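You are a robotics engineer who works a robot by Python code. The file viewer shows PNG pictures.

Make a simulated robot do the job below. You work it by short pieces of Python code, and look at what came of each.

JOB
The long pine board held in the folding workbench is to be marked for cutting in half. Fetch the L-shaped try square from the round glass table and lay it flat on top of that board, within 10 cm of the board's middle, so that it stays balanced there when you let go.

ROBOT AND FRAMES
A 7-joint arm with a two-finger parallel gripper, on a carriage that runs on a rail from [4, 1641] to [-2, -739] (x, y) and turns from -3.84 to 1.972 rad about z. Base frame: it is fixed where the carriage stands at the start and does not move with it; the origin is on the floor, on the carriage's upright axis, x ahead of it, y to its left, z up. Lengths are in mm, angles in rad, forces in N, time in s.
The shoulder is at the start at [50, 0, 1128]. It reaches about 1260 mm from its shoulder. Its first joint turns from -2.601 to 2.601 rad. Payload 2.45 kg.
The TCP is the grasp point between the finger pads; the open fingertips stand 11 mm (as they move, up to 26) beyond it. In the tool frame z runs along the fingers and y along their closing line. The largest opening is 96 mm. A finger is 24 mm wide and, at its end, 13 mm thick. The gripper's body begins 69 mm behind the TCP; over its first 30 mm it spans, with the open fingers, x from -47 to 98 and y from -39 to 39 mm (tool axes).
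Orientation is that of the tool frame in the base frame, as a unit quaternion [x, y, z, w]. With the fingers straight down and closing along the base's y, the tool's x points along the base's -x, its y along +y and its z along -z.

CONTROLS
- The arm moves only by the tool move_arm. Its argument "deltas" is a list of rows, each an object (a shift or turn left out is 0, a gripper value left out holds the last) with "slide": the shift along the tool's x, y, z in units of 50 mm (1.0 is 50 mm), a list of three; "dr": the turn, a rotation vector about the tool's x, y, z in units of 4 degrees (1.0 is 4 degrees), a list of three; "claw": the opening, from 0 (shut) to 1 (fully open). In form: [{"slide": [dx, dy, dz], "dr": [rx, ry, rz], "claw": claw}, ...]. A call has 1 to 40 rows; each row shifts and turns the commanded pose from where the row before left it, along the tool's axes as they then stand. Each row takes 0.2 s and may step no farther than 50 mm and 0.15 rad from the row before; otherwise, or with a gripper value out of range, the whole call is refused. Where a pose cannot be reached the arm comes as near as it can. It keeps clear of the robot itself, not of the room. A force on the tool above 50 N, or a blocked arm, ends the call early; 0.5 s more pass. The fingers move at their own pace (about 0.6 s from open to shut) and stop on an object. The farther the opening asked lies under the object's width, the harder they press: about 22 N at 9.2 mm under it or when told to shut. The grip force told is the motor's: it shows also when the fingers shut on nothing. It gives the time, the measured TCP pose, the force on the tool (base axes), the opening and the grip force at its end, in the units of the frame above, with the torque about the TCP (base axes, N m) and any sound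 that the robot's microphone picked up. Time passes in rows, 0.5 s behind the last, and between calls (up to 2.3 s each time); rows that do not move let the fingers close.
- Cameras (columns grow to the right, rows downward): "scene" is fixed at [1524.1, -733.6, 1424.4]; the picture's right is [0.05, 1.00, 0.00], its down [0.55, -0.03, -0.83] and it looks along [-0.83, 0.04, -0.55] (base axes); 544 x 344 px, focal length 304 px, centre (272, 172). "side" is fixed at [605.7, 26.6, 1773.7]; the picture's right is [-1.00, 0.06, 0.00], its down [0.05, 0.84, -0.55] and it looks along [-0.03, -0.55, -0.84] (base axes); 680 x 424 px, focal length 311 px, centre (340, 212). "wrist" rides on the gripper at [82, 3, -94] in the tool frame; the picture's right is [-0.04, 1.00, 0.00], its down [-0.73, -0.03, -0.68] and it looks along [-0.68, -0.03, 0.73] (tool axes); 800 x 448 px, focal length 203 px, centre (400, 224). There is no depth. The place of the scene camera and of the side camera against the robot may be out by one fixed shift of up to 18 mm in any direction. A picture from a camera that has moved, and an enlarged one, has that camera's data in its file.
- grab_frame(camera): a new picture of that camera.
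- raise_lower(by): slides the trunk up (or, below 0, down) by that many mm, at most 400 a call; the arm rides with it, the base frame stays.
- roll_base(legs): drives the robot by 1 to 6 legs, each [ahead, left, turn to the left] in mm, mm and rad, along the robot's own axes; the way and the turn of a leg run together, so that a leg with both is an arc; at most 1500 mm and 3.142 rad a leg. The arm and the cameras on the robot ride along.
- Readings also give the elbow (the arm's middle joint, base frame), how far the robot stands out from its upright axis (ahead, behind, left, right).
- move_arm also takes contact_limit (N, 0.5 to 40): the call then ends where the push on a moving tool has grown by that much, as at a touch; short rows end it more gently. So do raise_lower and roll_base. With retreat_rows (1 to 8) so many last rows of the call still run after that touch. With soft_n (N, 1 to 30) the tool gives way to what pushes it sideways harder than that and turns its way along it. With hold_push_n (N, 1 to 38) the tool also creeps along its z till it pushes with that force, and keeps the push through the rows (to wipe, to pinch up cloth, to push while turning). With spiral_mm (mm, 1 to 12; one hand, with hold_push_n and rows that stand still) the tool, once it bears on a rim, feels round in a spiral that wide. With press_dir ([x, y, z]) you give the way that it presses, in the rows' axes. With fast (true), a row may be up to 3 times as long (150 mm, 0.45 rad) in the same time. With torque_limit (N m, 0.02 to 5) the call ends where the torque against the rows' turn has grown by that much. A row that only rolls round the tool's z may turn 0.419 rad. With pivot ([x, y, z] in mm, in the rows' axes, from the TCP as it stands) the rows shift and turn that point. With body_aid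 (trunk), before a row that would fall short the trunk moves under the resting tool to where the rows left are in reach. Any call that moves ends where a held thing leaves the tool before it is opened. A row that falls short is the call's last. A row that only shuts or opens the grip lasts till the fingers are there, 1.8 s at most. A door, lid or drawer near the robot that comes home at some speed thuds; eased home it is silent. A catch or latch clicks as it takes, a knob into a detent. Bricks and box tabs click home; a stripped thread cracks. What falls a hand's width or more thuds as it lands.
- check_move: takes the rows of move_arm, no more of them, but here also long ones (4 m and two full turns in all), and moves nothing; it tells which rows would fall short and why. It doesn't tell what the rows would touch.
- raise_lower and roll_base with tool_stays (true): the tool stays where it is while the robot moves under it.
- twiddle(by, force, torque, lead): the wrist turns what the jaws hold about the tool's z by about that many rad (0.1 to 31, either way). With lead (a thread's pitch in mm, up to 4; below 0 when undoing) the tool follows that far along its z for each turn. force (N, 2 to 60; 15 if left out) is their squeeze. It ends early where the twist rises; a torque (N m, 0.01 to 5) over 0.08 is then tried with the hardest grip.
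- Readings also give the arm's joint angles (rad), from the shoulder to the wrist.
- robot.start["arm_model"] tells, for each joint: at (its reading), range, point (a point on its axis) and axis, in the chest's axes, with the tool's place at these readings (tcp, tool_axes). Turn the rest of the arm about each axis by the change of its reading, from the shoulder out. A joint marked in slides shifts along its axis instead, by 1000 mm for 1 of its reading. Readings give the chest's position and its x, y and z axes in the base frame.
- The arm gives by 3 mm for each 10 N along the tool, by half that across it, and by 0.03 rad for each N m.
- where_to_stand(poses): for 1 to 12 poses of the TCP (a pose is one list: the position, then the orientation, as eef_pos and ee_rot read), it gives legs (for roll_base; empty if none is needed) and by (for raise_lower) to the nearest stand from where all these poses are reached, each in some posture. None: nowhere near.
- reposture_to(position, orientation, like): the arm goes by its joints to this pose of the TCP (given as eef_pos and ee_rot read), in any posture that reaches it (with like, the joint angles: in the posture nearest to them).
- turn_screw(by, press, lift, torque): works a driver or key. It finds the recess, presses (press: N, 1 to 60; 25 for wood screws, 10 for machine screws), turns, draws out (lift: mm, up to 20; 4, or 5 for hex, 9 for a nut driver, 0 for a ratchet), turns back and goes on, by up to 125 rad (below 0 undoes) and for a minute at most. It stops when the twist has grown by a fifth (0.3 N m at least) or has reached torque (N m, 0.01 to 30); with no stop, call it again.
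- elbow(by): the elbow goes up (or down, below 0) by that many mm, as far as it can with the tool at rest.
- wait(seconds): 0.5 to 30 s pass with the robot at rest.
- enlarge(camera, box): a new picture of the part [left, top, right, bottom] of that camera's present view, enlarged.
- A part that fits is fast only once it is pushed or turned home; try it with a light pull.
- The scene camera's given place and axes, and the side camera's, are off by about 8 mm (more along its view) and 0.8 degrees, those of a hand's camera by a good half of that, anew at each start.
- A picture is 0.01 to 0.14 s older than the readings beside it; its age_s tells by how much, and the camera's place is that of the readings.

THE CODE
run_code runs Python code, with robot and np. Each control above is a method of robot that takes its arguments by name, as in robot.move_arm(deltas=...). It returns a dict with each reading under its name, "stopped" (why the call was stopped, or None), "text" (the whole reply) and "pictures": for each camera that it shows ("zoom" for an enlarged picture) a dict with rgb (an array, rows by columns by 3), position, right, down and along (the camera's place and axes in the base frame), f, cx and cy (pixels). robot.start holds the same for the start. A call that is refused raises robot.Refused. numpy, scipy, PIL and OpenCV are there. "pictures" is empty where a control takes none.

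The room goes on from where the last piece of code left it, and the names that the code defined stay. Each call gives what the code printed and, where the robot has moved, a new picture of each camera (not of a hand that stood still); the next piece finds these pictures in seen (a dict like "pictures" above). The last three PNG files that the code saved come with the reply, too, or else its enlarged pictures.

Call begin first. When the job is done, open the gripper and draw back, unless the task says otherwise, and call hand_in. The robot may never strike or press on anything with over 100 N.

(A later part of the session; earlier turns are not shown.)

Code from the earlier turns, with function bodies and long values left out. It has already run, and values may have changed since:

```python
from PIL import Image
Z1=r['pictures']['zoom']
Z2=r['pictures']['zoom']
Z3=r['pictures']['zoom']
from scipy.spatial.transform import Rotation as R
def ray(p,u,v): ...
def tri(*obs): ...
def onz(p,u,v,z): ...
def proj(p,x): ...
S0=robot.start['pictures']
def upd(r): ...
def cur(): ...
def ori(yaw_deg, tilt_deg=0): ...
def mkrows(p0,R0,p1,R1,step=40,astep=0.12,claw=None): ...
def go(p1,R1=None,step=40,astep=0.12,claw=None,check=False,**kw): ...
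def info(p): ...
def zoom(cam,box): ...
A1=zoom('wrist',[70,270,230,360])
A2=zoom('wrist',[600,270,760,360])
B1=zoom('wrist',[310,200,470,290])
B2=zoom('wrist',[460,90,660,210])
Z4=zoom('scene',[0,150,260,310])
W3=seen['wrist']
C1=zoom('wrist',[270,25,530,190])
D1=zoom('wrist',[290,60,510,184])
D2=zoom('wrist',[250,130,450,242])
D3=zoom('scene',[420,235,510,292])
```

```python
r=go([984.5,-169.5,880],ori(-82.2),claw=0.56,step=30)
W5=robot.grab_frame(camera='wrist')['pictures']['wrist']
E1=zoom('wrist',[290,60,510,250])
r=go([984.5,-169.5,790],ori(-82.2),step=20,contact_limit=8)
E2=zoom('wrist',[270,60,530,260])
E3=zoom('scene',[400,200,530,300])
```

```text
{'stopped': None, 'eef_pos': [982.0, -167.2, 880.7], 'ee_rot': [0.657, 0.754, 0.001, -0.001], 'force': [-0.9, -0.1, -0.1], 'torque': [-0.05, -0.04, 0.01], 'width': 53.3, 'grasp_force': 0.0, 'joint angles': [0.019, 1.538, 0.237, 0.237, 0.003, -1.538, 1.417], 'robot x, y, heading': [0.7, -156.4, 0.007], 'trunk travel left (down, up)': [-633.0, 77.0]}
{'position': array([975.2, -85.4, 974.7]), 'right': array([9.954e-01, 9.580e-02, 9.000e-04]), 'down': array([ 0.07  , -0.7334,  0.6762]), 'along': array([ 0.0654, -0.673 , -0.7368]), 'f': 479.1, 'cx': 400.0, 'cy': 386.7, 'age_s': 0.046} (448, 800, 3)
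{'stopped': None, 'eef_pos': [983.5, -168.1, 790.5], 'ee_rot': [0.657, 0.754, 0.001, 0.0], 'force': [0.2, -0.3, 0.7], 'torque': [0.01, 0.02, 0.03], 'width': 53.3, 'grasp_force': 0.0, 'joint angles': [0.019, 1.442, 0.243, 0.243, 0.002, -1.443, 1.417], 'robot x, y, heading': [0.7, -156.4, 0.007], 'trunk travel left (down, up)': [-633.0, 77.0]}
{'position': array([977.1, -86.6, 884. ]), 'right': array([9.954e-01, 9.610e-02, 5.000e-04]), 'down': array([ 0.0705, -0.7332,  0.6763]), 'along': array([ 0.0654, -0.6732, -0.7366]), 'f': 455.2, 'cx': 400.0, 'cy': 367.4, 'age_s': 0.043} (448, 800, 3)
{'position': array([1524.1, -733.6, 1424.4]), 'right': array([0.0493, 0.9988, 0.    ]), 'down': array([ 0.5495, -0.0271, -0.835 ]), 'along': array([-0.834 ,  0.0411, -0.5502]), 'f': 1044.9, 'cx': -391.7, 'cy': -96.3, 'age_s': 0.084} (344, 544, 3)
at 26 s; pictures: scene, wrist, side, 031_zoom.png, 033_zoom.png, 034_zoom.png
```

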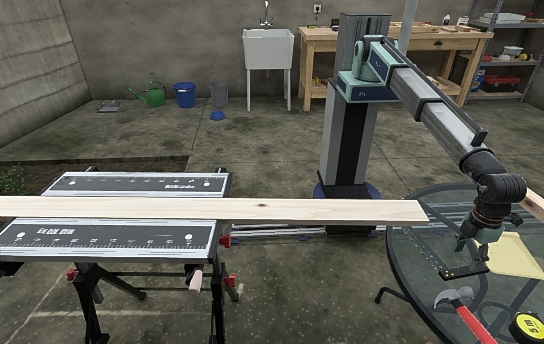

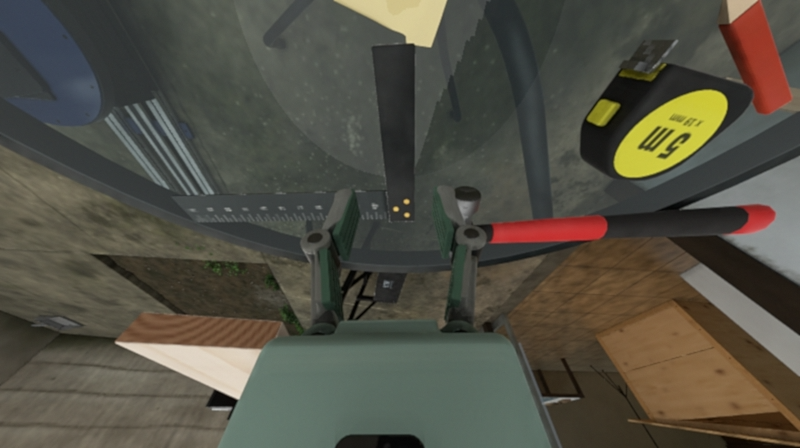

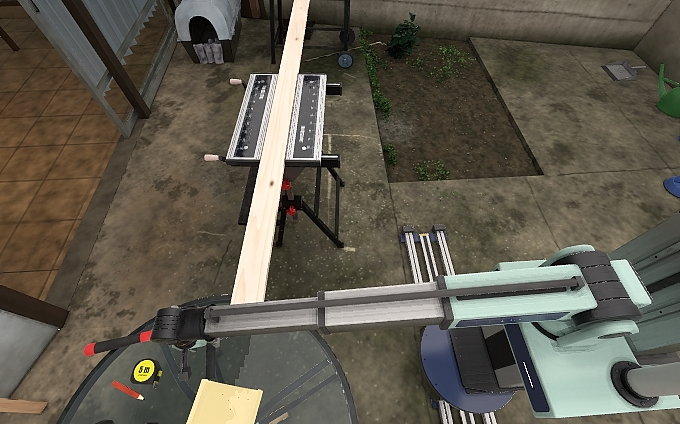

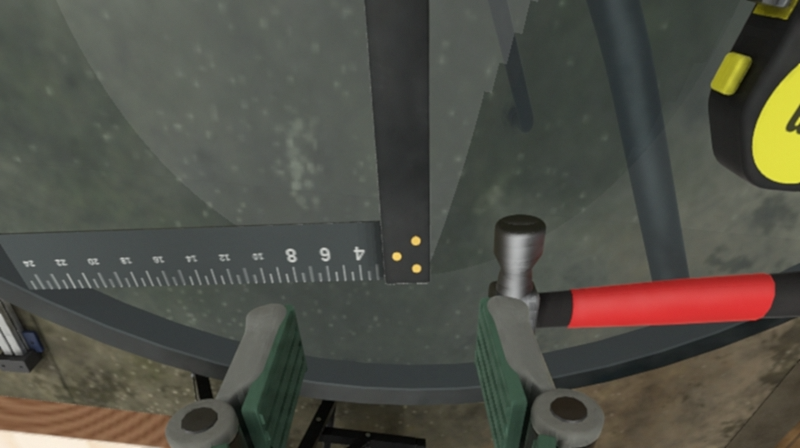

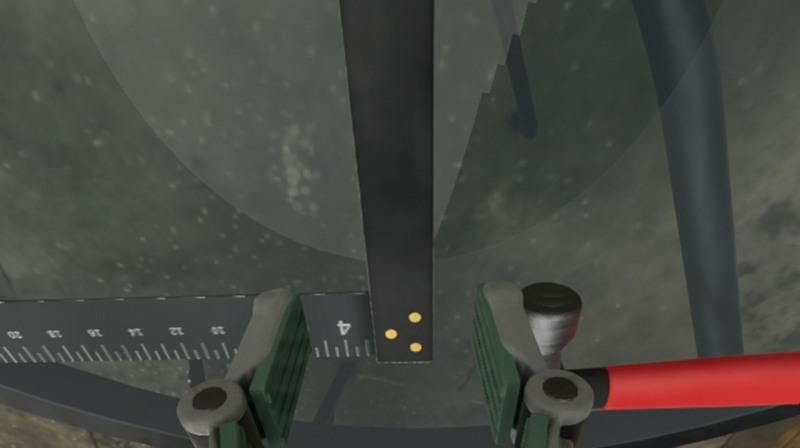

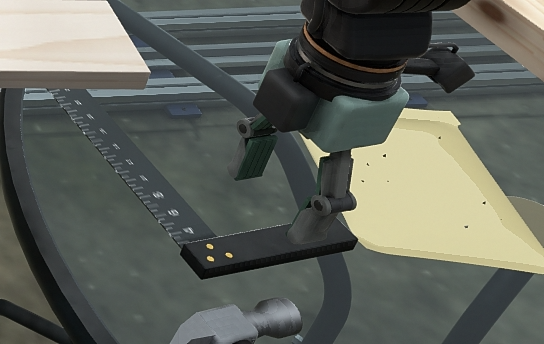

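```python
from scipy.optimize import least_squares
OBS={
'r1':[(C1,334,365.5),(D1,401,395),(D2,601,157),(E1,416.5,268.5),(E2,416,347),(D3,163.5,243),(Z1,229.5,186),(E3,211,259)],
'r2':[(C1,339.5,353.5),(D1,377.5,380.5),(E1,397,256.5),(E2,391,334),(D3,162.5,221),(Z1,242,192.5)],
'r3':[(C1,351,362.5),(D1,399.5,362),(E1,416,240.5),(E2,415,317),(D3,196,237),(Z1,229.5,205.5)],
'tipin':[(D2,53,112),(C1,285,33),(A2,368,63),(Z1,502,162)],
'tipout':[(D2,92,186),(C1,237,45),(A2,317,66),(Z1,499,123)],
'n-':[(A2,457,263),(Z1,418,107),(Z2,232,25),(D2,53,340),(C1,238,153)],
'n+':[(A2,345,310),(Z1,303,105),(Z2,262,74),(C1,257,313),(E3,150,71)],
'f-':[(A1,166,217),(B1,150,373)],
'f+':[(A1,285,274),(B1,227,412)],
'knot':[(B1,647,96),(Z3,353.5,82)],
'h1':[(B2,339,89),(Z3,385,173),(Z4,152,73)],
'h2':[(B2,435,326),(Z3,281,172.5),(Z4,44,182)],
'knotn':[(W3,58,91),(Z3,301.5,389.5),(S0['scene'],262,205)],
'se-':[(D1,337,68),(C1,465,319),(D3,382,167),(Z1,251,345)],
}
def kind(p):
    if abs(p['position'][2]-1424.4)<.1 and abs(p['position'][0]-1524.1)<.1:return 1
    if abs(p['position'][2]-1773.7)<.1:return 2
    return 0
def fix(p,c):
    k=kind(p);e=c[6*k:6*k+6]
    M=np.array([p['right'],p['down'],p['along']]).T
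    U,_,Vt=np.linalg.svd(M);M=U@Vt
    M2=M@R.from_rotvec(e[3:]).as_matrix()
    q=dict(p);q['position']=p['position']+M@e[:3];q['right'],q['down'],q['along']=M2.T
    return q
def pr(p,x):
    d=x-p['position'];z=d@p['along']
    return np.array([p['cx']+p['f']*(d@p['right'])/z,p['cy']+p['f']*(d@p['down'])/z])
def BA():
    names=list(OBS);X0=np.array([tri(*OBS[n])[0] for n in names])
    sig=np.array([3,3,3,.007,.007,.007]+[10,10,10,.01,.01,.01]*2)
    def res(v):
        c=v[:18];X=v[18:].reshape(-1,3);o=[c/sig]
        for n,x in zip(names,X):
            for p,u,w in OBS[n]:
                dist=np.linalg.norm(x-p['position'])
                s=np.hypot(1.2,p['f']*(0.0015+0.5/dist)) if kind(p)==0 else 1.2
                o.append((pr(fix(p,c),x)-[u,w])/s)
        return np.concatenate(o)
    s=least_squares(res,np.r_[np.zeros(18),X0.ravel()],loss='soft_l1',x_scale=np.r_[sig,np.ones(X0.size)*5])
    print('rms',np.sqrt(np.mean(s.fun**2)));c=s.x[:18];print(c.reshape(3,6).round(4))
    P=dict(zip(names,s.x[18:].reshape(-1,3).round(1)))
    for n in names:print(n,P[n])
    return c,P
CAL,P=BA()
z=P['r1'][2]
print([onz(fix(D1,CAL),*uv,z) for uv in [(337,68),(407,65),(417,411),(365,412)]])
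print([onz(fix(E2,CAL),*uv,z) for uv in [(341,0),(434,0),(433,361),(377,362)]])
print('mid',(P['n-']+P['n+']+P['f-']+P['f+'])/4)
pp,RR=cur()
f=fix(E2,CAL)
for uv in [(296,292),(483,286),(207,398),(562,387)]:
    o,d=ray(f,*uv);o=RR.inv().apply(o-pp);d=RR.inv().apply(d);print(uv,(o+d*(12-o[0])/d[0]).round(1))
```

```text
rms 0.4756871412843635
[[ 5.7610e-01 -1.9236e+00 -3.8668e+00  1.1100e-02  4.6000e-03  2.4000e-03]
 [ 7.6181e+00  4.8190e-01  8.7459e+00  6.8000e-03  5.5000e-03  7.8000e-03]
 [ 3.7853e+00  5.1937e+00 -7.5900e-02 -1.9000e-03  9.8000e-03  1.2000e-03]]
r1 [ 999.1 -214.7  723. ]
r2 [ 986.9 -208.4  722.7]
r3 [ 996.5 -197.9  722.7]
tipin [ 755.6 -223.5  708.7]
tipout [ 760.3 -259.6  708.2]
n- [ 809.8 -242.   838.8]
n+ [ 903.7 -249.3  840. ]
f- [  648.  -2294.7   835.6]
f+ [  741.1 -2302.    835.8]
knot [  726.2 -1743.4   839. ]
h1 [  649.  -1343.8   839.6]
h2 [  889.7 -1363.1   838.3]
knotn [ 805.9 -716.4  840.2]
se- [961.2 -85.5 720.5]
[array([962.2, -85.4, 723. ]), array([988.2, -82. , 723. ]), array([1007.9, -222.8,  723. ]), array([ 982. , -225.8,  723. ])]
[array([962.7, -92.6, 723. ]), array([988.4, -90. , 723. ]), array([1007.6, -222.2,  723. ]), array([ 981.2, -225.3,  723. ])]
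mid [  775.65 -1272.     837.55]
(296, 292) [ 12.  -28.2  22.5]
(483, 286) [12.  28.  22.1]
(207, 398) [ 12.  -41.5 -21.4]
(562, 387) [ 12.   39.8 -21.4]
at 26 s; pictures: none, as the robot has not moved
```

```python
r=go([986.5,-166.5,755],ori(-82.2),step=12,claw=0.48,contact_limit=5)
F1=zoom('wrist',[290,100,510,270])
r=go([986.5,-166.5,740],ori(-82.2),step=4,contact_limit=4)
if not r['stopped']:
    r=go([986.5,-166.5,726],ori(-82.2),step=1.5,contact_limit=3)
F2=zoom('wrist',[290,100,510,270])
F3=zoom('scene',[420,220,520,295])
```

```text
{'stopped': None, 'eef_pos': [987.6, -168.5, 755.9], 'ee_rot': [0.657, 0.754, -0.003, 0.002], 'force': [0.0, -0.1, -1.1], 'torque': [0.01, -0.01, 0.01], 'width': 45.6, 'grasp_force': 0.0, 'joint angles': [0.017, 1.407, 0.246, 0.246, -0.007, -1.407, 1.421], 'robot x, y, heading': [0.7, -156.4, 0.007], 'trunk travel left (down, up)': [-633.0, 77.0]}
{'position': array([980.7, -86.1, 849.6]), 'right': array([ 0.9955,  0.0948, -0.001 ]), 'down': array([ 0.0699, -0.7261,  0.6841]), 'along': array([ 0.0641, -0.6811, -0.7294]), 'f': 535.5, 'cx': 400.0, 'cy': 326.8, 'age_s': 0.043} (448, 800, 3)
{'stopped': None, 'eef_pos': [986.6, -168.6, 739.5], 'ee_rot': [0.658, 0.753, 0.0, -0.001], 'force': [-0.6, 0.6, 1.0], 'torque': [0.04, 0.0, -0.02], 'width': 45.6, 'grasp_force': 0.0, 'joint angles': [0.019, 1.389, 0.248, 0.248, 0.002, -1.391, 1.417], 'robot x, y, heading': [0.7, -156.4, 0.007], 'trunk travel left (down, up)': [-633.0, 77.0]}
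{'stopped': "stopped in row 6: the force on the tool changed by as much as was asked; the commanded pose now lies on the row's line, as far along as the tool got", 'eef_pos': [986.9, -166.3, 734.8], 'ee_rot': [0.658, 0.753, 0.0, -0.001], 'force': [-0.3, -0.4, 0.9], 'torque': [-0.03, -0.02, -0.04], 'width': 45.6, 'grasp_force': 0.7, 'joint angles': [0.017, 1.386, 0.248, 0.248, 0.002, -1.386, 1.419], 'robot x, y, heading': [0.7, -156.4, 0.007], 'trunk travel left (down, up)': [-633.0, 77.0]}
clock: 30.7
eef_pos: [986.9, -166.3, 734.8]
ee_rot: [0.658, 0.753, 0.0, -0.001]
force: [-0.3, -0.4, 0.9]
torque: [-0.03, -0.02, -0.04]
width: 45.6
grasp_force: 0.7
joint angles: [0.017, 1.386, 0.248, 0.248, 0.002, -1.386, 1.419]
elbow: [886.1, -167.6, 969.7]
joints allow a turn about the tool's z of: [1.571, -4.363]
trunk travel left (down, up): [-633.0, 77.0]
robot x, y, heading: [0.7, -156.4, 0.007]
stands out: [1032.0, 267.0, 2005.0, 797.0]
chest position: [-0.2, -154.1, 1128.0]
chest axes: [[1.0, 0.0029, 0.0], [-0.0029, 1.0, 0.0], [0.0, 0.0, 1.0]]
stopped in row 6: the force on the tool changed by as much as was asked; the commanded pose now lies on the row's line, as far along as the tool got
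{'position': array([979.9, -83.5, 829.8]), 'right': array([ 0.9954,  0.0958, -0.001 ]), 'down': array([ 0.0711, -0.7321,  0.6774]), 'along': array([ 0.0643, -0.6744, -0.7356]), 'f': 535.5, 'cx': 400.0, 'cy': 326.8, 'age_s': 0.022} (448, 800, 3)
{'position': array([1524.1, -733.6, 1424.4]), 'right': array([0.0493, 0.9988, 0.    ]), 'down': array([ 0.5495, -0.0271, -0.835 ]), 'along': array([-0.834 ,  0.0411, -0.5502]), 'f': 1393.1, 'cx': -636.2, 'cy': -220.2, 'age_s': 0.063} (344, 544, 3)
at 31 s; pictures: scene, wrist, side, 037_zoom.png, 040_zoom.png, 041_zoom.png
```

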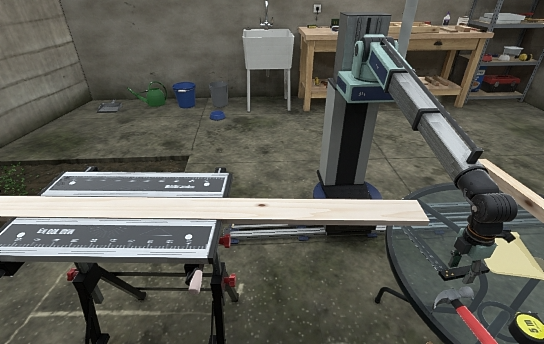

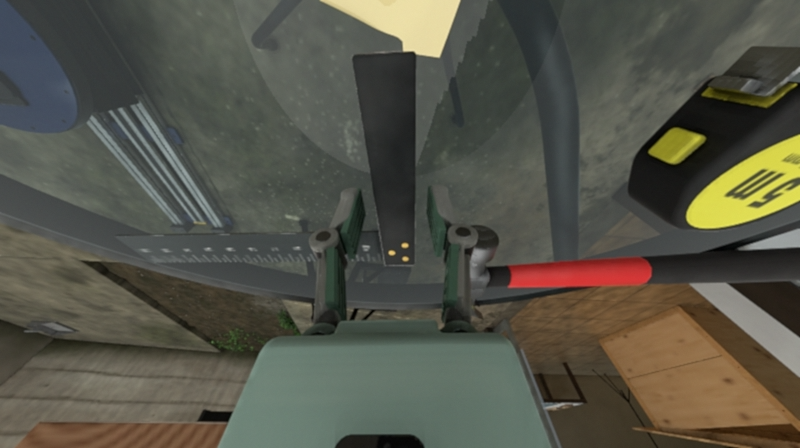

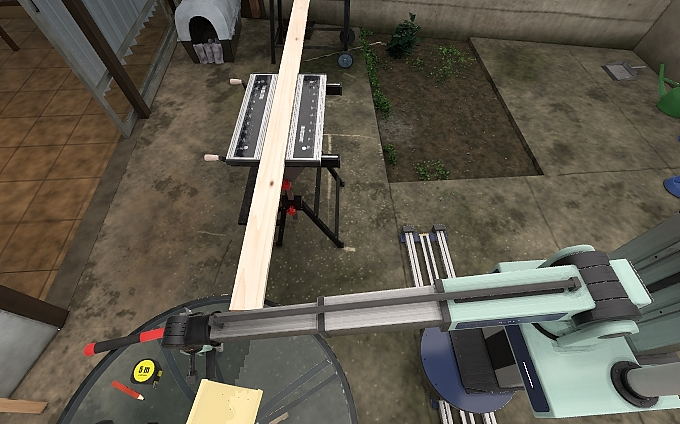

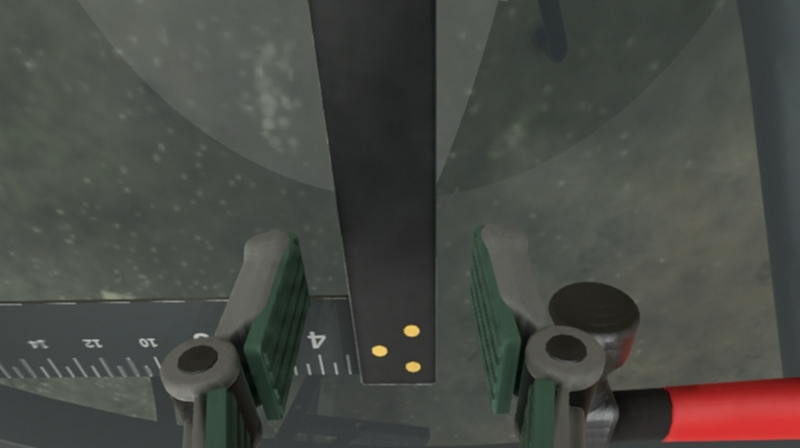

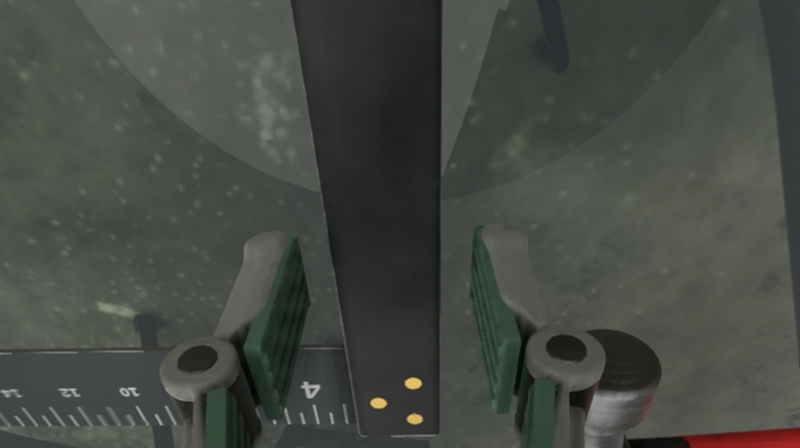

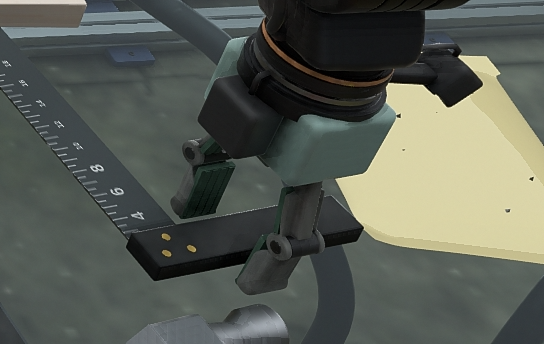

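```python
def still(n=3,claw=None,**kw):
    row={} if claw is None else {'claw':claw}
    return upd(robot.move_arm(deltas=[dict(row,slide=[0,0,0]) for _ in range(n)],**kw))
r=go([986.6,-166.3,737.8],ori(-82.2),step=3)
r=upd(robot.move_arm(deltas=[{'claw':c} for c in (0.40,0.33,0.27,0.2,0.1,0,0,0)]))
r=upd(robot.wait(seconds=1))
G1=zoom('wrist',[290,100,510,270])
G2=zoom('scene',[420,220,520,295])
```

```text
{'stopped': None, 'eef_pos': [988.0, -166.2, 736.6], 'ee_rot': [0.658, 0.753, 0.0, -0.001], 'force': [0.2, 0.4, -0.3], 'torque': [0.0, 0.01, -0.02], 'width': 45.6, 'grasp_force': 0.1, 'joint angles': [0.017, 1.388, 0.248, 0.248, 0.002, -1.388, 1.419], 'robot x, y, heading': [0.7, -156.4, 0.007], 'trunk travel left (down, up)': [-633.0, 77.0]}
{'stopped': None, 'eef_pos': [987.4, -166.1, 738.0], 'ee_rot': [0.658, 0.753, 0.0, -0.001], 'force': [-0.8, 0.2, -0.4], 'torque': [-0.02, -0.01, -0.01], 'width': 27.5, 'grasp_force': 21.3, 'joint angles': [0.019, 1.388, 0.248, 0.248, 0.002, -1.388, 1.417], 'robot x, y, heading': [0.7, -156.4, 0.007], 'trunk travel left (down, up)': [-633.0, 77.0]}
{'stopped': None, 'eef_pos': [987.3, -166.1, 738.0], 'ee_rot': [0.658, 0.753, 0.0, -0.001], 'force': [0.1, 0.1, -0.2], 'torque': [0.03, -0.02, 0.02], 'width': 27.5, 'grasp_force': 21.5, 'joint angles': [0.019, 1.388, 0.248, 0.248, 0.002, -1.388, 1.417], 'robot x, y, heading': [0.7, -156.4, 0.007], 'trunk travel left (down, up)': [-633.0, 77.0]}
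{'position': array([981.1, -83.7, 831.6]), 'right': array([ 0.9953,  0.0962, -0.001 ]), 'down': array([ 0.0714, -0.7313,  0.6783]), 'along': array([ 0.0646, -0.6752, -0.7348]), 'f': 535.5, 'cx': 400.0, 'cy': 326.8, 'age_s': 0.048} (448, 800, 3)
{'position': array([1524.1, -733.6, 1424.4]), 'right': array([0.0493, 0.9988, 0.    ]), 'down': array([ 0.5495, -0.0271, -0.835 ]), 'along': array([-0.834 ,  0.0411, -0.5502]), 'f': 1393.1, 'cx': -636.2, 'cy': -220.2, 'age_s': 0.056} (344, 544, 3)
at 35 s; pictures: scene, wrist, side, 046_zoom.png, 047_zoom.png
```

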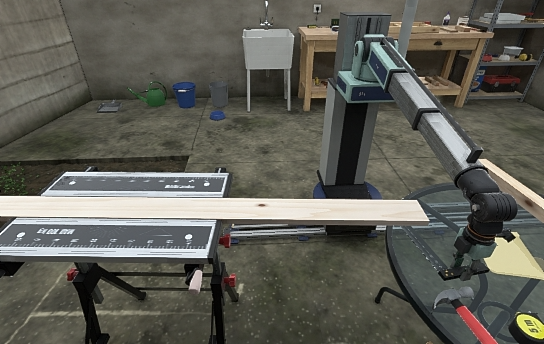

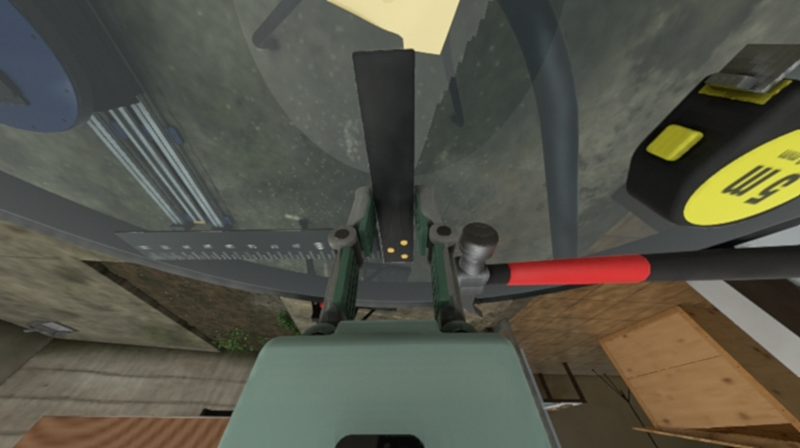

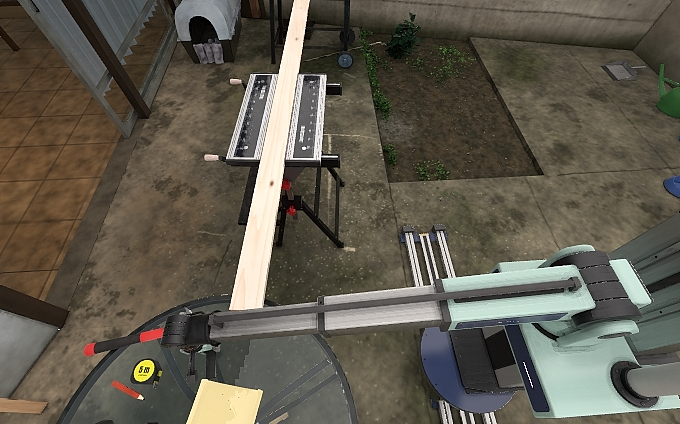

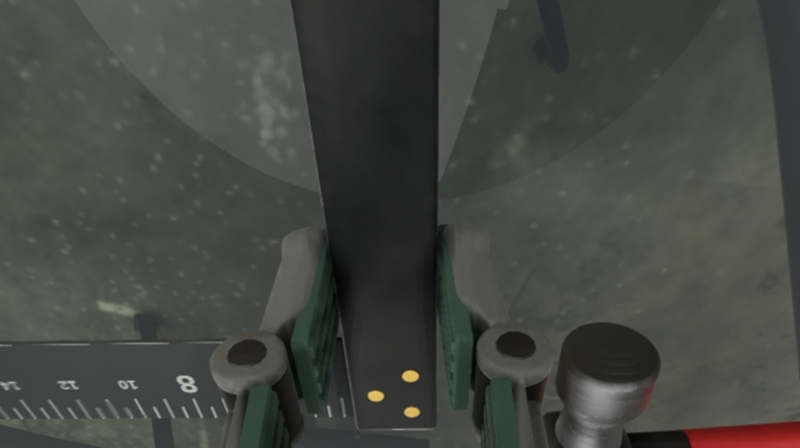

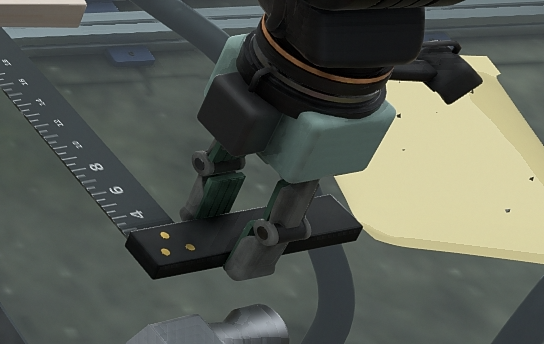

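```python
WG=seen['wrist']
r=go([987,-167.5,783],ori(-82.2),step=6,contact_limit=8)
r=upd(robot.wait(seconds=1.5))
G3=zoom('wrist',[290,100,510,270])
G4=zoom('scene',[390,190,530,295])
```

```text
{'stopped': None, 'eef_pos': [987.5, -169.2, 780.1], 'ee_rot': [0.658, 0.753, 0.001, -0.001], 'force': [0.4, 0.4, -1.4], 'torque': [0.03, -0.08, -0.02], 'width': 27.5, 'grasp_force': 21.8, 'joint angles': [0.019, 1.433, 0.243, 0.243, 0.002, -1.431, 1.417], 'robot x, y, heading': [0.7, -156.4, 0.007], 'trunk travel left (down, up)': [-633.0, 77.0]}
{'stopped': None, 'eef_pos': [987.5, -169.2, 780.1], 'ee_rot': [0.658, 0.753, 0.001, -0.001], 'force': [-0.9, 0.5, -2.3], 'torque': [0.01, -0.09, 0.0], 'width': 27.5, 'grasp_force': 21.3, 'joint angles': [0.019, 1.433, 0.243, 0.243, 0.002, -1.431, 1.417], 'robot x, y, heading': [0.7, -156.4, 0.007], 'trunk travel left (down, up)': [-633.0, 77.0]}
{'position': array([979.4, -85.5, 874. ]), 'right': array([0.9952, 0.0975, 0.0016]), 'down': array([ 0.0706, -0.7321,  0.6775]), 'along': array([ 0.0672, -0.6742, -0.7355]), 'f': 535.5, 'cx': 400.0, 'cy': 326.8, 'age_s': 0.04} (448, 800, 3)
{'position': array([1524.1, -733.6, 1424.4]), 'right': array([0.0493, 0.9988, 0.    ]), 'down': array([ 0.5495, -0.0271, -0.835 ]), 'along': array([-0.834 ,  0.0411, -0.5502]), 'f': 995.1, 'cx': -343.9, 'cy': -59.0, 'age_s': 0.081} (344, 544, 3)
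at 39 s; pictures: scene, wrist, side, 051_zoom.png, 052_zoom.png
```

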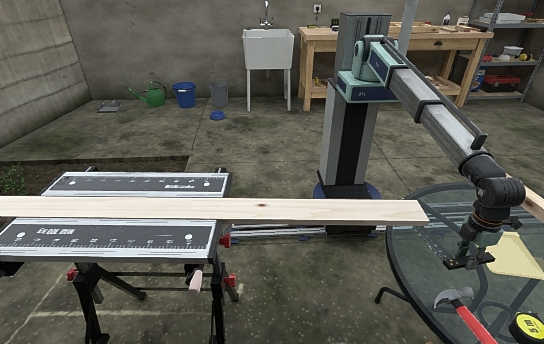

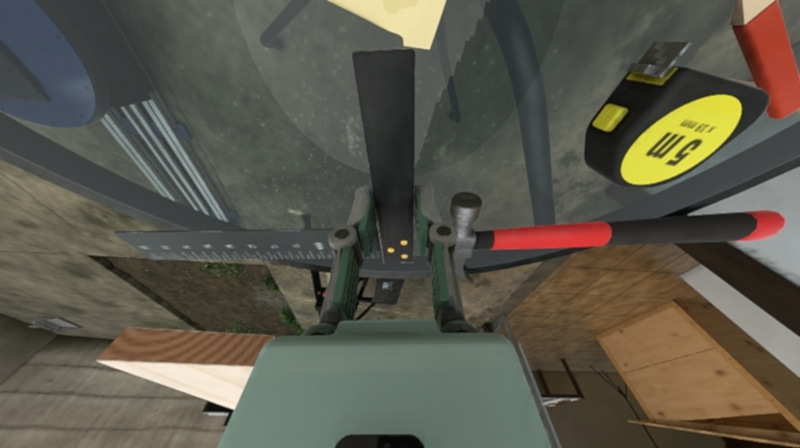

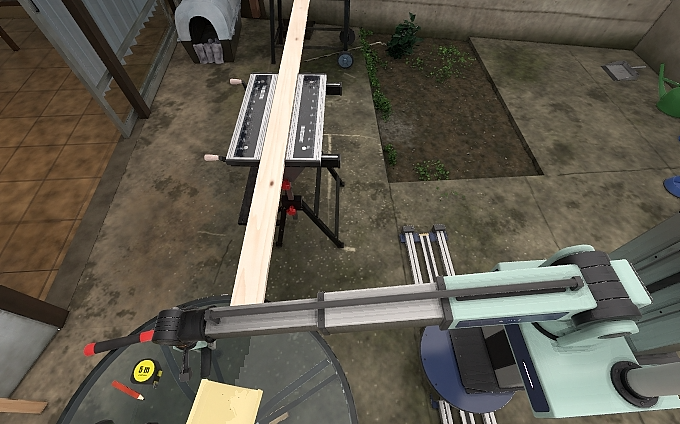

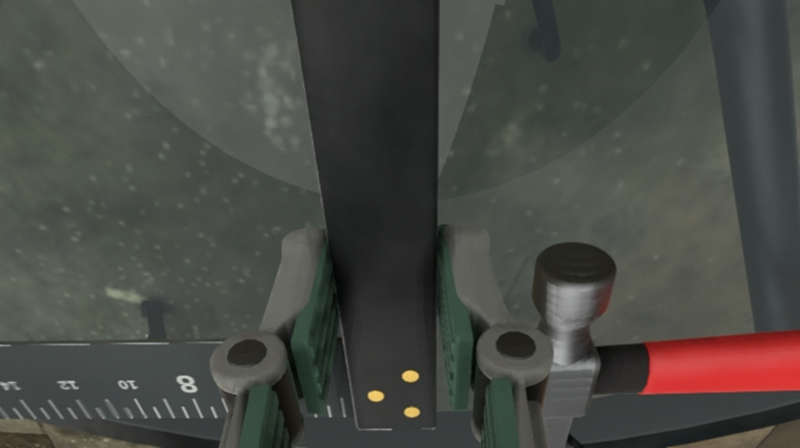

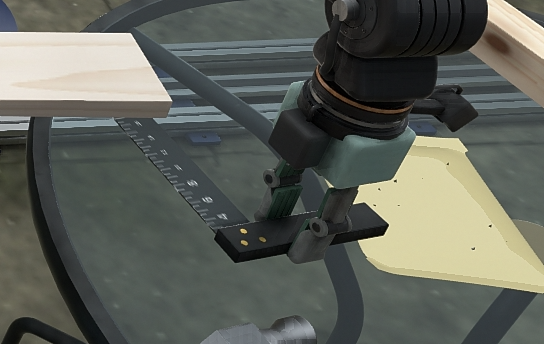

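```python
r=go([987,-118,785],ori(-82.2),step=8,contact_limit=8)
if not r['stopped']:
    r=go([987,-118,880],ori(-82.2),step=8,contact_limit=6)
if not r['stopped']:
    r=go([987,-125,1000],ori(-82.2),step=15)
r=upd(robot.wait(seconds=3))
```

```text
{'stopped': None, 'eef_pos': [985.9, -115.0, 786.5], 'ee_rot': [0.658, 0.753, 0.001, -0.001], 'force': [-0.6, 0.6, -1.5], 'torque': [0.0, -0.03, 0.0], 'width': 27.5, 'grasp_force': 21.4, 'joint angles': [-0.037, 1.438, 0.243, 0.243, 0.002, -1.438, 1.473], 'robot x, y, heading': [0.7, -156.4, 0.007], 'trunk travel left (down, up)': [-633.0, 77.0]}
{'stopped': None, 'eef_pos': [985.7, -118.4, 879.7], 'ee_rot': [0.658, 0.753, -0.002, 0.003], 'force': [-0.6, -0.3, -1.4], 'torque': [0.04, -0.06, 0.0], 'width': 27.5, 'grasp_force': 21.4, 'joint angles': [-0.035, 1.538, 0.239, 0.239, -0.005, -1.536, 1.471], 'robot x, y, heading': [0.7, -156.4, 0.007], 'trunk travel left (down, up)': [-633.0, 77.0]}
{'stopped': None, 'eef_pos': [987.4, -127.7, 1001.8], 'ee_rot': [0.654, 0.757, 0.001, -0.002], 'force': [0.3, 0.5, -2.9], 'torque': [-0.02, -0.03, 0.02], 'width': 27.5, 'grasp_force': 21.1, 'joint angles': [-0.024, 1.667, 0.241, 0.241, 0.003, -1.67, 1.452], 'robot x, y, heading': [0.7, -156.4, 0.007], 'trunk travel left (down, up)': [-633.0, 77.0]}
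{'stopped': None, 'eef_pos': [987.6, -127.6, 1002.2], 'ee_rot': [0.654, 0.757, 0.0, -0.002], 'force': [-0.6, 0.0, -2.8], 'torque': [0.01, -0.06, 0.02], 'width': 27.5, 'grasp_force': 21.9, 'joint angles': [-0.024, 1.669, 0.243, 0.243, 0.003, -1.67, 1.452], 'robot x, y, heading': [0.7, -156.4, 0.007], 'trunk travel left (down, up)': [-633.0, 77.0]}
at 51 s; pictures: scene, wrist, side
```

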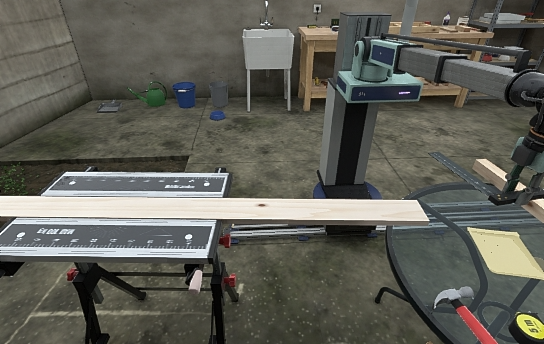

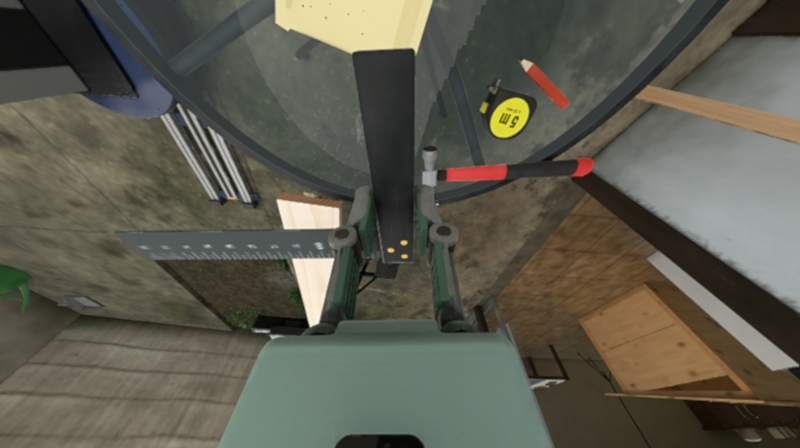

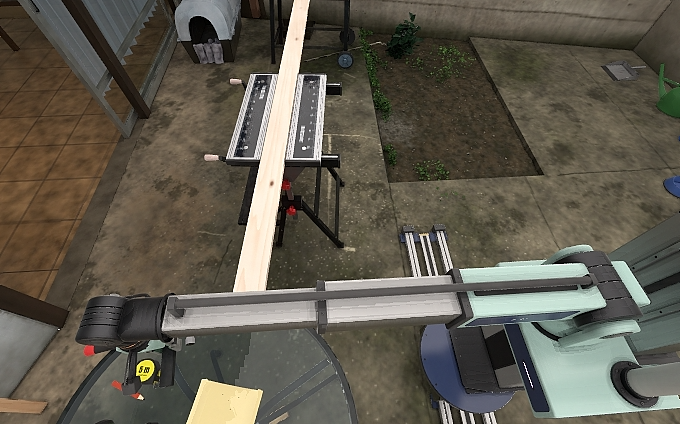

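```python
r=go([900,-330,1000],ori(-82.2),step=20)
r=go([840,-480,1000],ori(-10.5),step=20,astep=0.06)
r=upd(robot.roll_base(legs=[[0,-550,0]]))
go([777,-1224,950],ori(-10.5),step=15,check=True)
r=go([777,-1224,950],ori(-10.5),step=15)
H1=zoom('scene',[0,120,180,260])
H2=zoom('side',[215,50,355,170])
```

```text
{'stopped': None, 'eef_pos': [899.6, -330.6, 997.6], 'ee_rot': [0.657, 0.754, 0.0, 0.001], 'force': [0.6, -0.2, -1.3], 'torque': [0.0, -0.05, 0.0], 'width': 27.5, 'grasp_force': 21.8, 'joint angles': [0.208, 1.67, 0.206, 0.206, 0.0, -1.669, 1.229], 'robot x, y, heading': [0.7, -156.4, 0.007], 'trunk travel left (down, up)': [-633.0, 77.0]}
{'stopped': None, 'eef_pos': [840.4, -478.7, 998.6], 'ee_rot': [0.096, 0.995, 0.001, 0.001], 'force': [-0.2, 0.4, -1.7], 'torque': [0.05, 0.02, -0.02], 'width': 27.5, 'grasp_force': 21.2, 'joint angles': [0.394, 1.674, 0.201, 0.201, 0.005, -1.674, -0.199], 'robot x, y, heading': [0.7, -156.4, 0.007], 'trunk travel left (down, up)': [-633.0, 77.0]}
{'stopped': None, 'eef_pos': [840.6, -1025.3, 1000.2], 'ee_rot': [0.089, 0.996, 0.003, 0.0], 'force': [-0.7, -0.6, -2.1], 'torque': [0.06, 0.0, 0.02], 'width': 27.5, 'grasp_force': 21.8, 'joint angles': [0.394, 1.674, 0.201, 0.201, 0.003, -1.674, -0.208], 'robot x, y, heading': [-2.6, -701.9, 0.007], 'trunk travel left (down, up)': [-633.0, 77.0]}
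every row is in reach
{'stopped': None, 'eef_pos': [777.4, -1224.4, 949.4], 'ee_rot': [0.089, 0.996, 0.0, 0.001], 'force': [-0.6, 0.6, -1.9], 'torque': [0.08, -0.02, 0.02], 'width': 27.5, 'grasp_force': 21.3, 'joint angles': [0.63, 1.614, 0.218, 0.218, 0.0, -1.613, -0.442], 'robot x, y, heading': [-2.6, -702.4, 0.007], 'trunk travel left (down, up)': [-633.0, 77.0]}
{'position': array([1524.1, -733.6, 1424.4]), 'right': array([0.0493, 0.9988, 0.    ]), 'down': array([ 0.5495, -0.0271, -0.835 ]), 'along': array([-0.834 ,  0.0411, -0.5502]), 'f': 746.3, 'cx': 668.3, 'cy': 127.8, 'age_s': 0.045} (344, 544, 3)
{'position': array([ 605.7,   26.6, 1773.7]), 'right': array([-0.9984,  0.0573,  0.    ]), 'down': array([ 0.048 ,  0.8354, -0.5475]), 'along': array([-0.0314, -0.5466, -0.8368]), 'f': 1100.0, 'cx': 534.3, 'cy': 572.4, 'age_s': 0.099} (424, 680, 3)
at 65 s; pictures: scene, wrist, side, 064_zoom.png, 065_zoom.png
```

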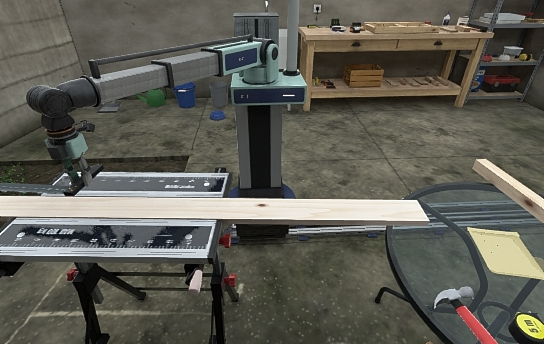

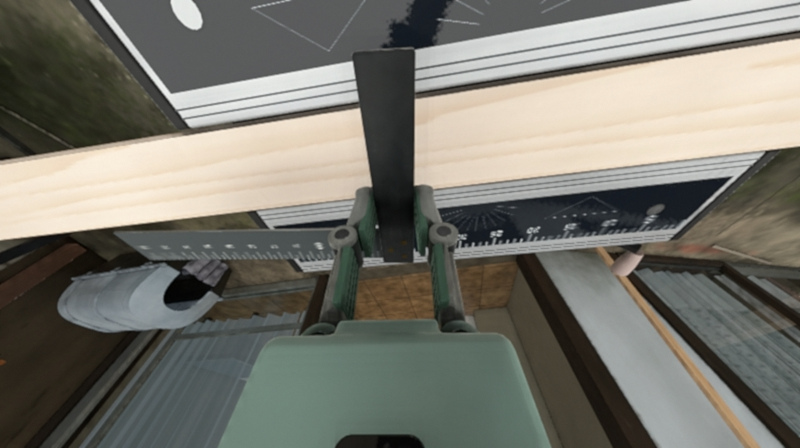

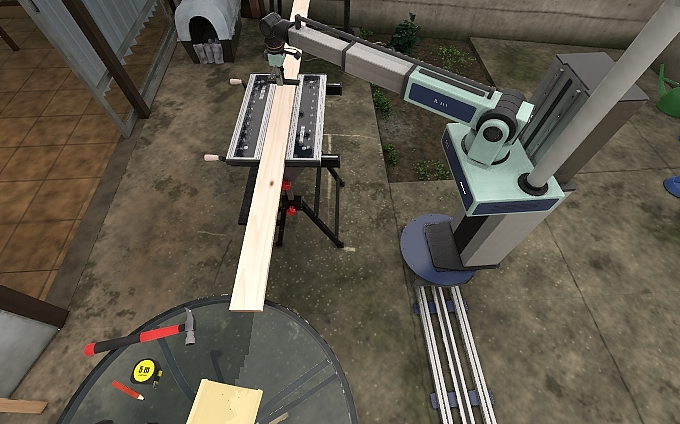

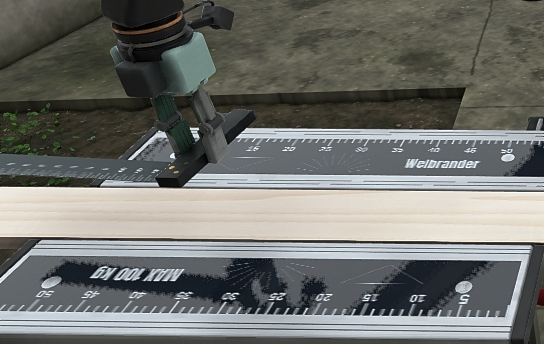

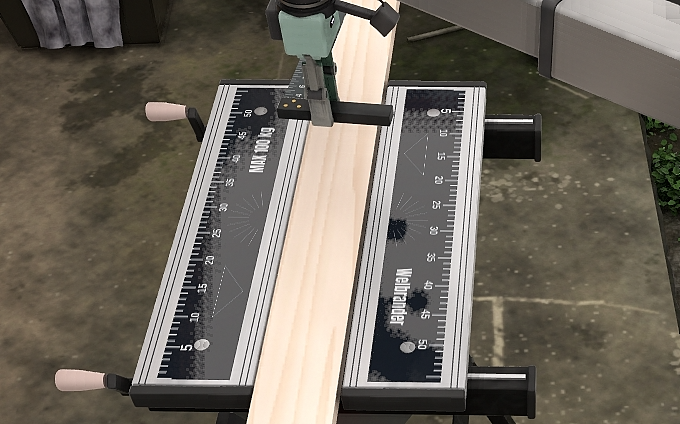

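```python
W6=seen['wrist'];f=fix(W6,CAL)
Image.fromarray(W6['rgb']).resize((1600,896),Image.LANCZOS).save('w.png')
for z in (836,840,844):
    a=[onz(f,*uv,z) for uv in [(0,161),(190,134),(420,98),(800,40)]]
    b=[onz(f,*uv,z) for uv in [(0,239),(255,210),(440,188),(765,151)]]
    ka=np.polyfit([q[1] for q in a],[q[0] for q in a],1);kb=np.polyfit([q[1] for q in b],[q[0] for q in b],1)
    print(z,'edges at y=-1224',np.polyval(ka,-1224),np.polyval(kb,-1224),'at -1455',np.polyval(ka,-1455),np.polyval(kb,-1455),np.degrees([ka[0],kb[0]]))
pp,RR=cur()
print('blade tip',[onz(f,*uv,pp[2]-22) for uv in [(114,232),(149,260)]])
print('stock',[onz(f,*uv,pp[2]-14) for uv in [(353,54),(414,51),(413,262),(383,262)]])
```

```text
836 edges at y=-1224 733.4408188297596 830.5355279986901 at -1455 713.533343364257 811.2454999305534 [4.93772435 4.7845766 ]
840 edges at y=-1224 732.6784547277724 827.9105189806996 at -1455 712.7540987033426 808.5992388270234 [4.9419113  4.78984783]
844 edges at y=-1224 731.884026809814 825.2694795871764 at -1455 711.9595086861982 805.9707806192356 [4.9419515  4.78672728]
blade tip [array([  756.8, -1453.6,   927.4]), array([  791.7, -1463.2,   927.4])]
stock [array([  694.6, -1224.8,   935.4]), array([  699.1, -1200.1,   935.4]), array([  837.7, -1224.8,   935.4]), array([  832. , -1250.4,   935.4])]
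at 65 s; pictures: w.png
```

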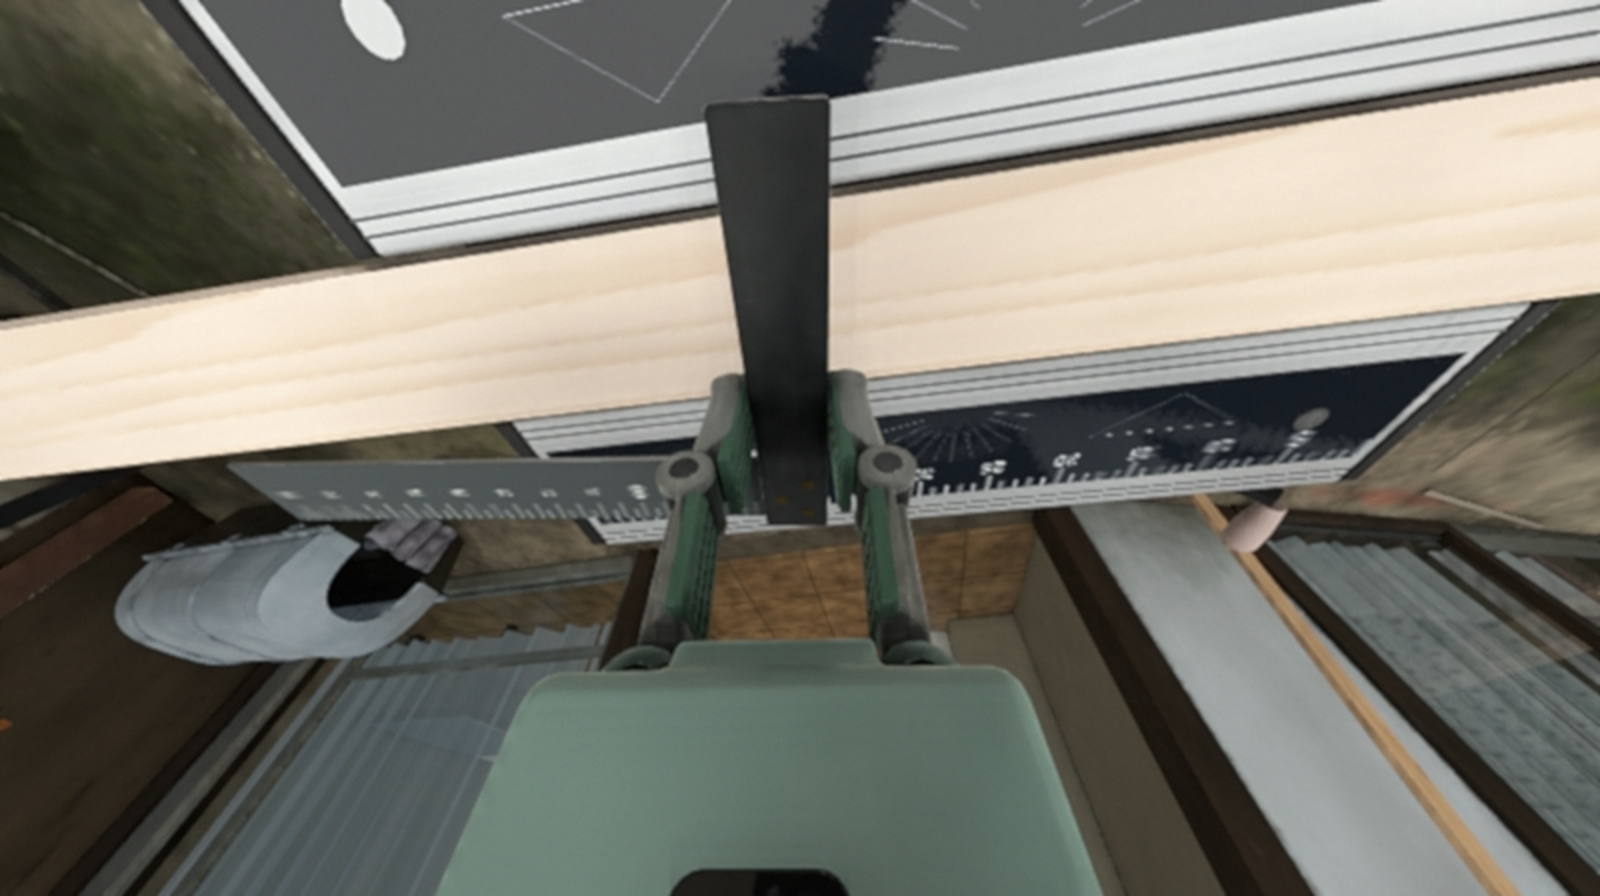

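```python
r=go([780,-1224,888],ori(-10.8),step=8,contact_limit=5)
r=upd(robot.wait(seconds=1))
I1=zoom('scene',[0,160,120,240])
r=go([780,-1224,858],ori(-10.8),step=1.2,contact_limit=3.5)
r=upd(robot.wait(seconds=2))
I2=zoom('scene',[0,160,120,240])
I3=zoom('side',[245,55,335,115])
```

```text
{'stopped': None, 'eef_pos': [779.4, -1223.1, 887.1], 'ee_rot': [0.097, 0.995, 0.0, -0.001], 'force': [1.0, 0.3, -1.4], 'torque': [0.04, -0.02, 0.02], 'width': 27.5, 'grasp_force': 21.4, 'joint angles': [0.627, 1.545, 0.218, 0.218, 0.002, -1.545, -0.422], 'robot x, y, heading': [-2.6, -702.4, 0.007], 'trunk travel left (down, up)': [-633.0, 77.0]}
{'stopped': None, 'eef_pos': [779.5, -1223.2, 887.2], 'ee_rot': [0.098, 0.995, 0.002, 0.0], 'force': [0.4, 0.4, -1.7], 'torque': [0.06, -0.01, 0.0], 'width': 27.5, 'grasp_force': 21.7, 'joint angles': [0.627, 1.545, 0.218, 0.218, 0.002, -1.545, -0.422], 'robot x, y, heading': [-2.6, -702.4, 0.007], 'trunk travel left (down, up)': [-633.0, 77.0]}
{'position': array([1524.1, -733.6, 1424.4]), 'right': array([0.0493, 0.9988, 0.    ]), 'down': array([ 0.5495, -0.0271, -0.835 ]), 'along': array([-0.834 ,  0.0411, -0.5502]), 'f': 1306.1, 'cx': 1169.6, 'cy': 51.6, 'age_s': 0.073} (344, 544, 3)
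{'stopped': "stopped in row 20: the force on the tool changed by as much as was asked; the commanded pose now lies on the row's line, as far along as the tool got", 'eef_pos': [779.4, -1223.6, 868.1], 'ee_rot': [0.094, 0.996, -0.003, 0.001], 'force': [0.3, -0.4, -2.2], 'torque': [0.05, 0.0, 0.01], 'width': 27.5, 'grasp_force': 21.4, 'joint angles': [0.627, 1.524, 0.218, 0.218, -0.003, -1.52, -0.429], 'robot x, y, heading': [-2.6, -702.4, 0.007], 'trunk travel left (down, up)': [-633.0, 77.0]}
clock: 73.6
eef_pos: [779.4, -1223.6, 868.1]
ee_rot: [0.094, 0.996, -0.003, 0.001]
force: [0.3, -0.4, -2.2]
torque: [0.05, 0.0, 0.01]
width: 27.5
grasp_force: 21.4
joint angles: [0.627, 1.524, 0.218, 0.218, -0.003, -1.52, -0.429]
elbow: [698.7, -1164.9, 1088.2]
joints allow a turn about the tool's z of: [3.316, -2.443]
trunk travel left (down, up): [-633.0, 77.0]
robot x, y, heading: [-2.6, -702.4, 0.007]
stands out: [828.0, 267.0, 2555.0, 577.0]
chest position: [-1.9, -703.5, 1128.6]
chest axes: [[1.0, 0.0081, -0.0001], [-0.0081, 1.0, 0.0001], [0.0001, -0.0001, 1.0]]
stopped in row 20: the force on the tool changed by as much as was asked; the commanded pose now lies on the row's line, as far along as the tool got
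{'stopped': None, 'eef_pos': [778.1, -1223.9, 869.1], 'ee_rot': [0.094, 0.996, -0.003, 0.0], 'force': [0.2, -0.2, 0.1], 'torque': [0.07, 0.1, 0.0], 'width': 27.5, 'grasp_force': 21.4, 'joint angles': [0.627, 1.524, 0.218, 0.218, -0.005, -1.522, -0.429], 'robot x, y, heading': [-2.6, -702.4, 0.007], 'trunk travel left (down, up)': [-633.0, 77.0]}
{'position': array([1524.1, -733.6, 1424.4]), 'right': array([0.0493, 0.9988, 0.    ]), 'down': array([ 0.5495, -0.0271, -0.835 ]), 'along': array([-0.834 ,  0.0411, -0.5502]), 'f': 1306.1, 'cx': 1169.6, 'cy': 51.6, 'age_s': 0.092} (344, 544, 3)
{'position': array([ 605.7,   26.6, 1773.7]), 'right': array([-0.9984,  0.0573,  0.    ]), 'down': array([ 0.048 ,  0.8354, -0.5475]), 'along': array([-0.0314, -0.5466, -0.8368]), 'f': 2199.9, 'cx': 693.3, 'cy': 1109.5, 'age_s': 0.08} (424, 680, 3)
at 76 s; pictures: scene, wrist, side, 069_zoom.png, 072_zoom.png, 073_zoom.png
```

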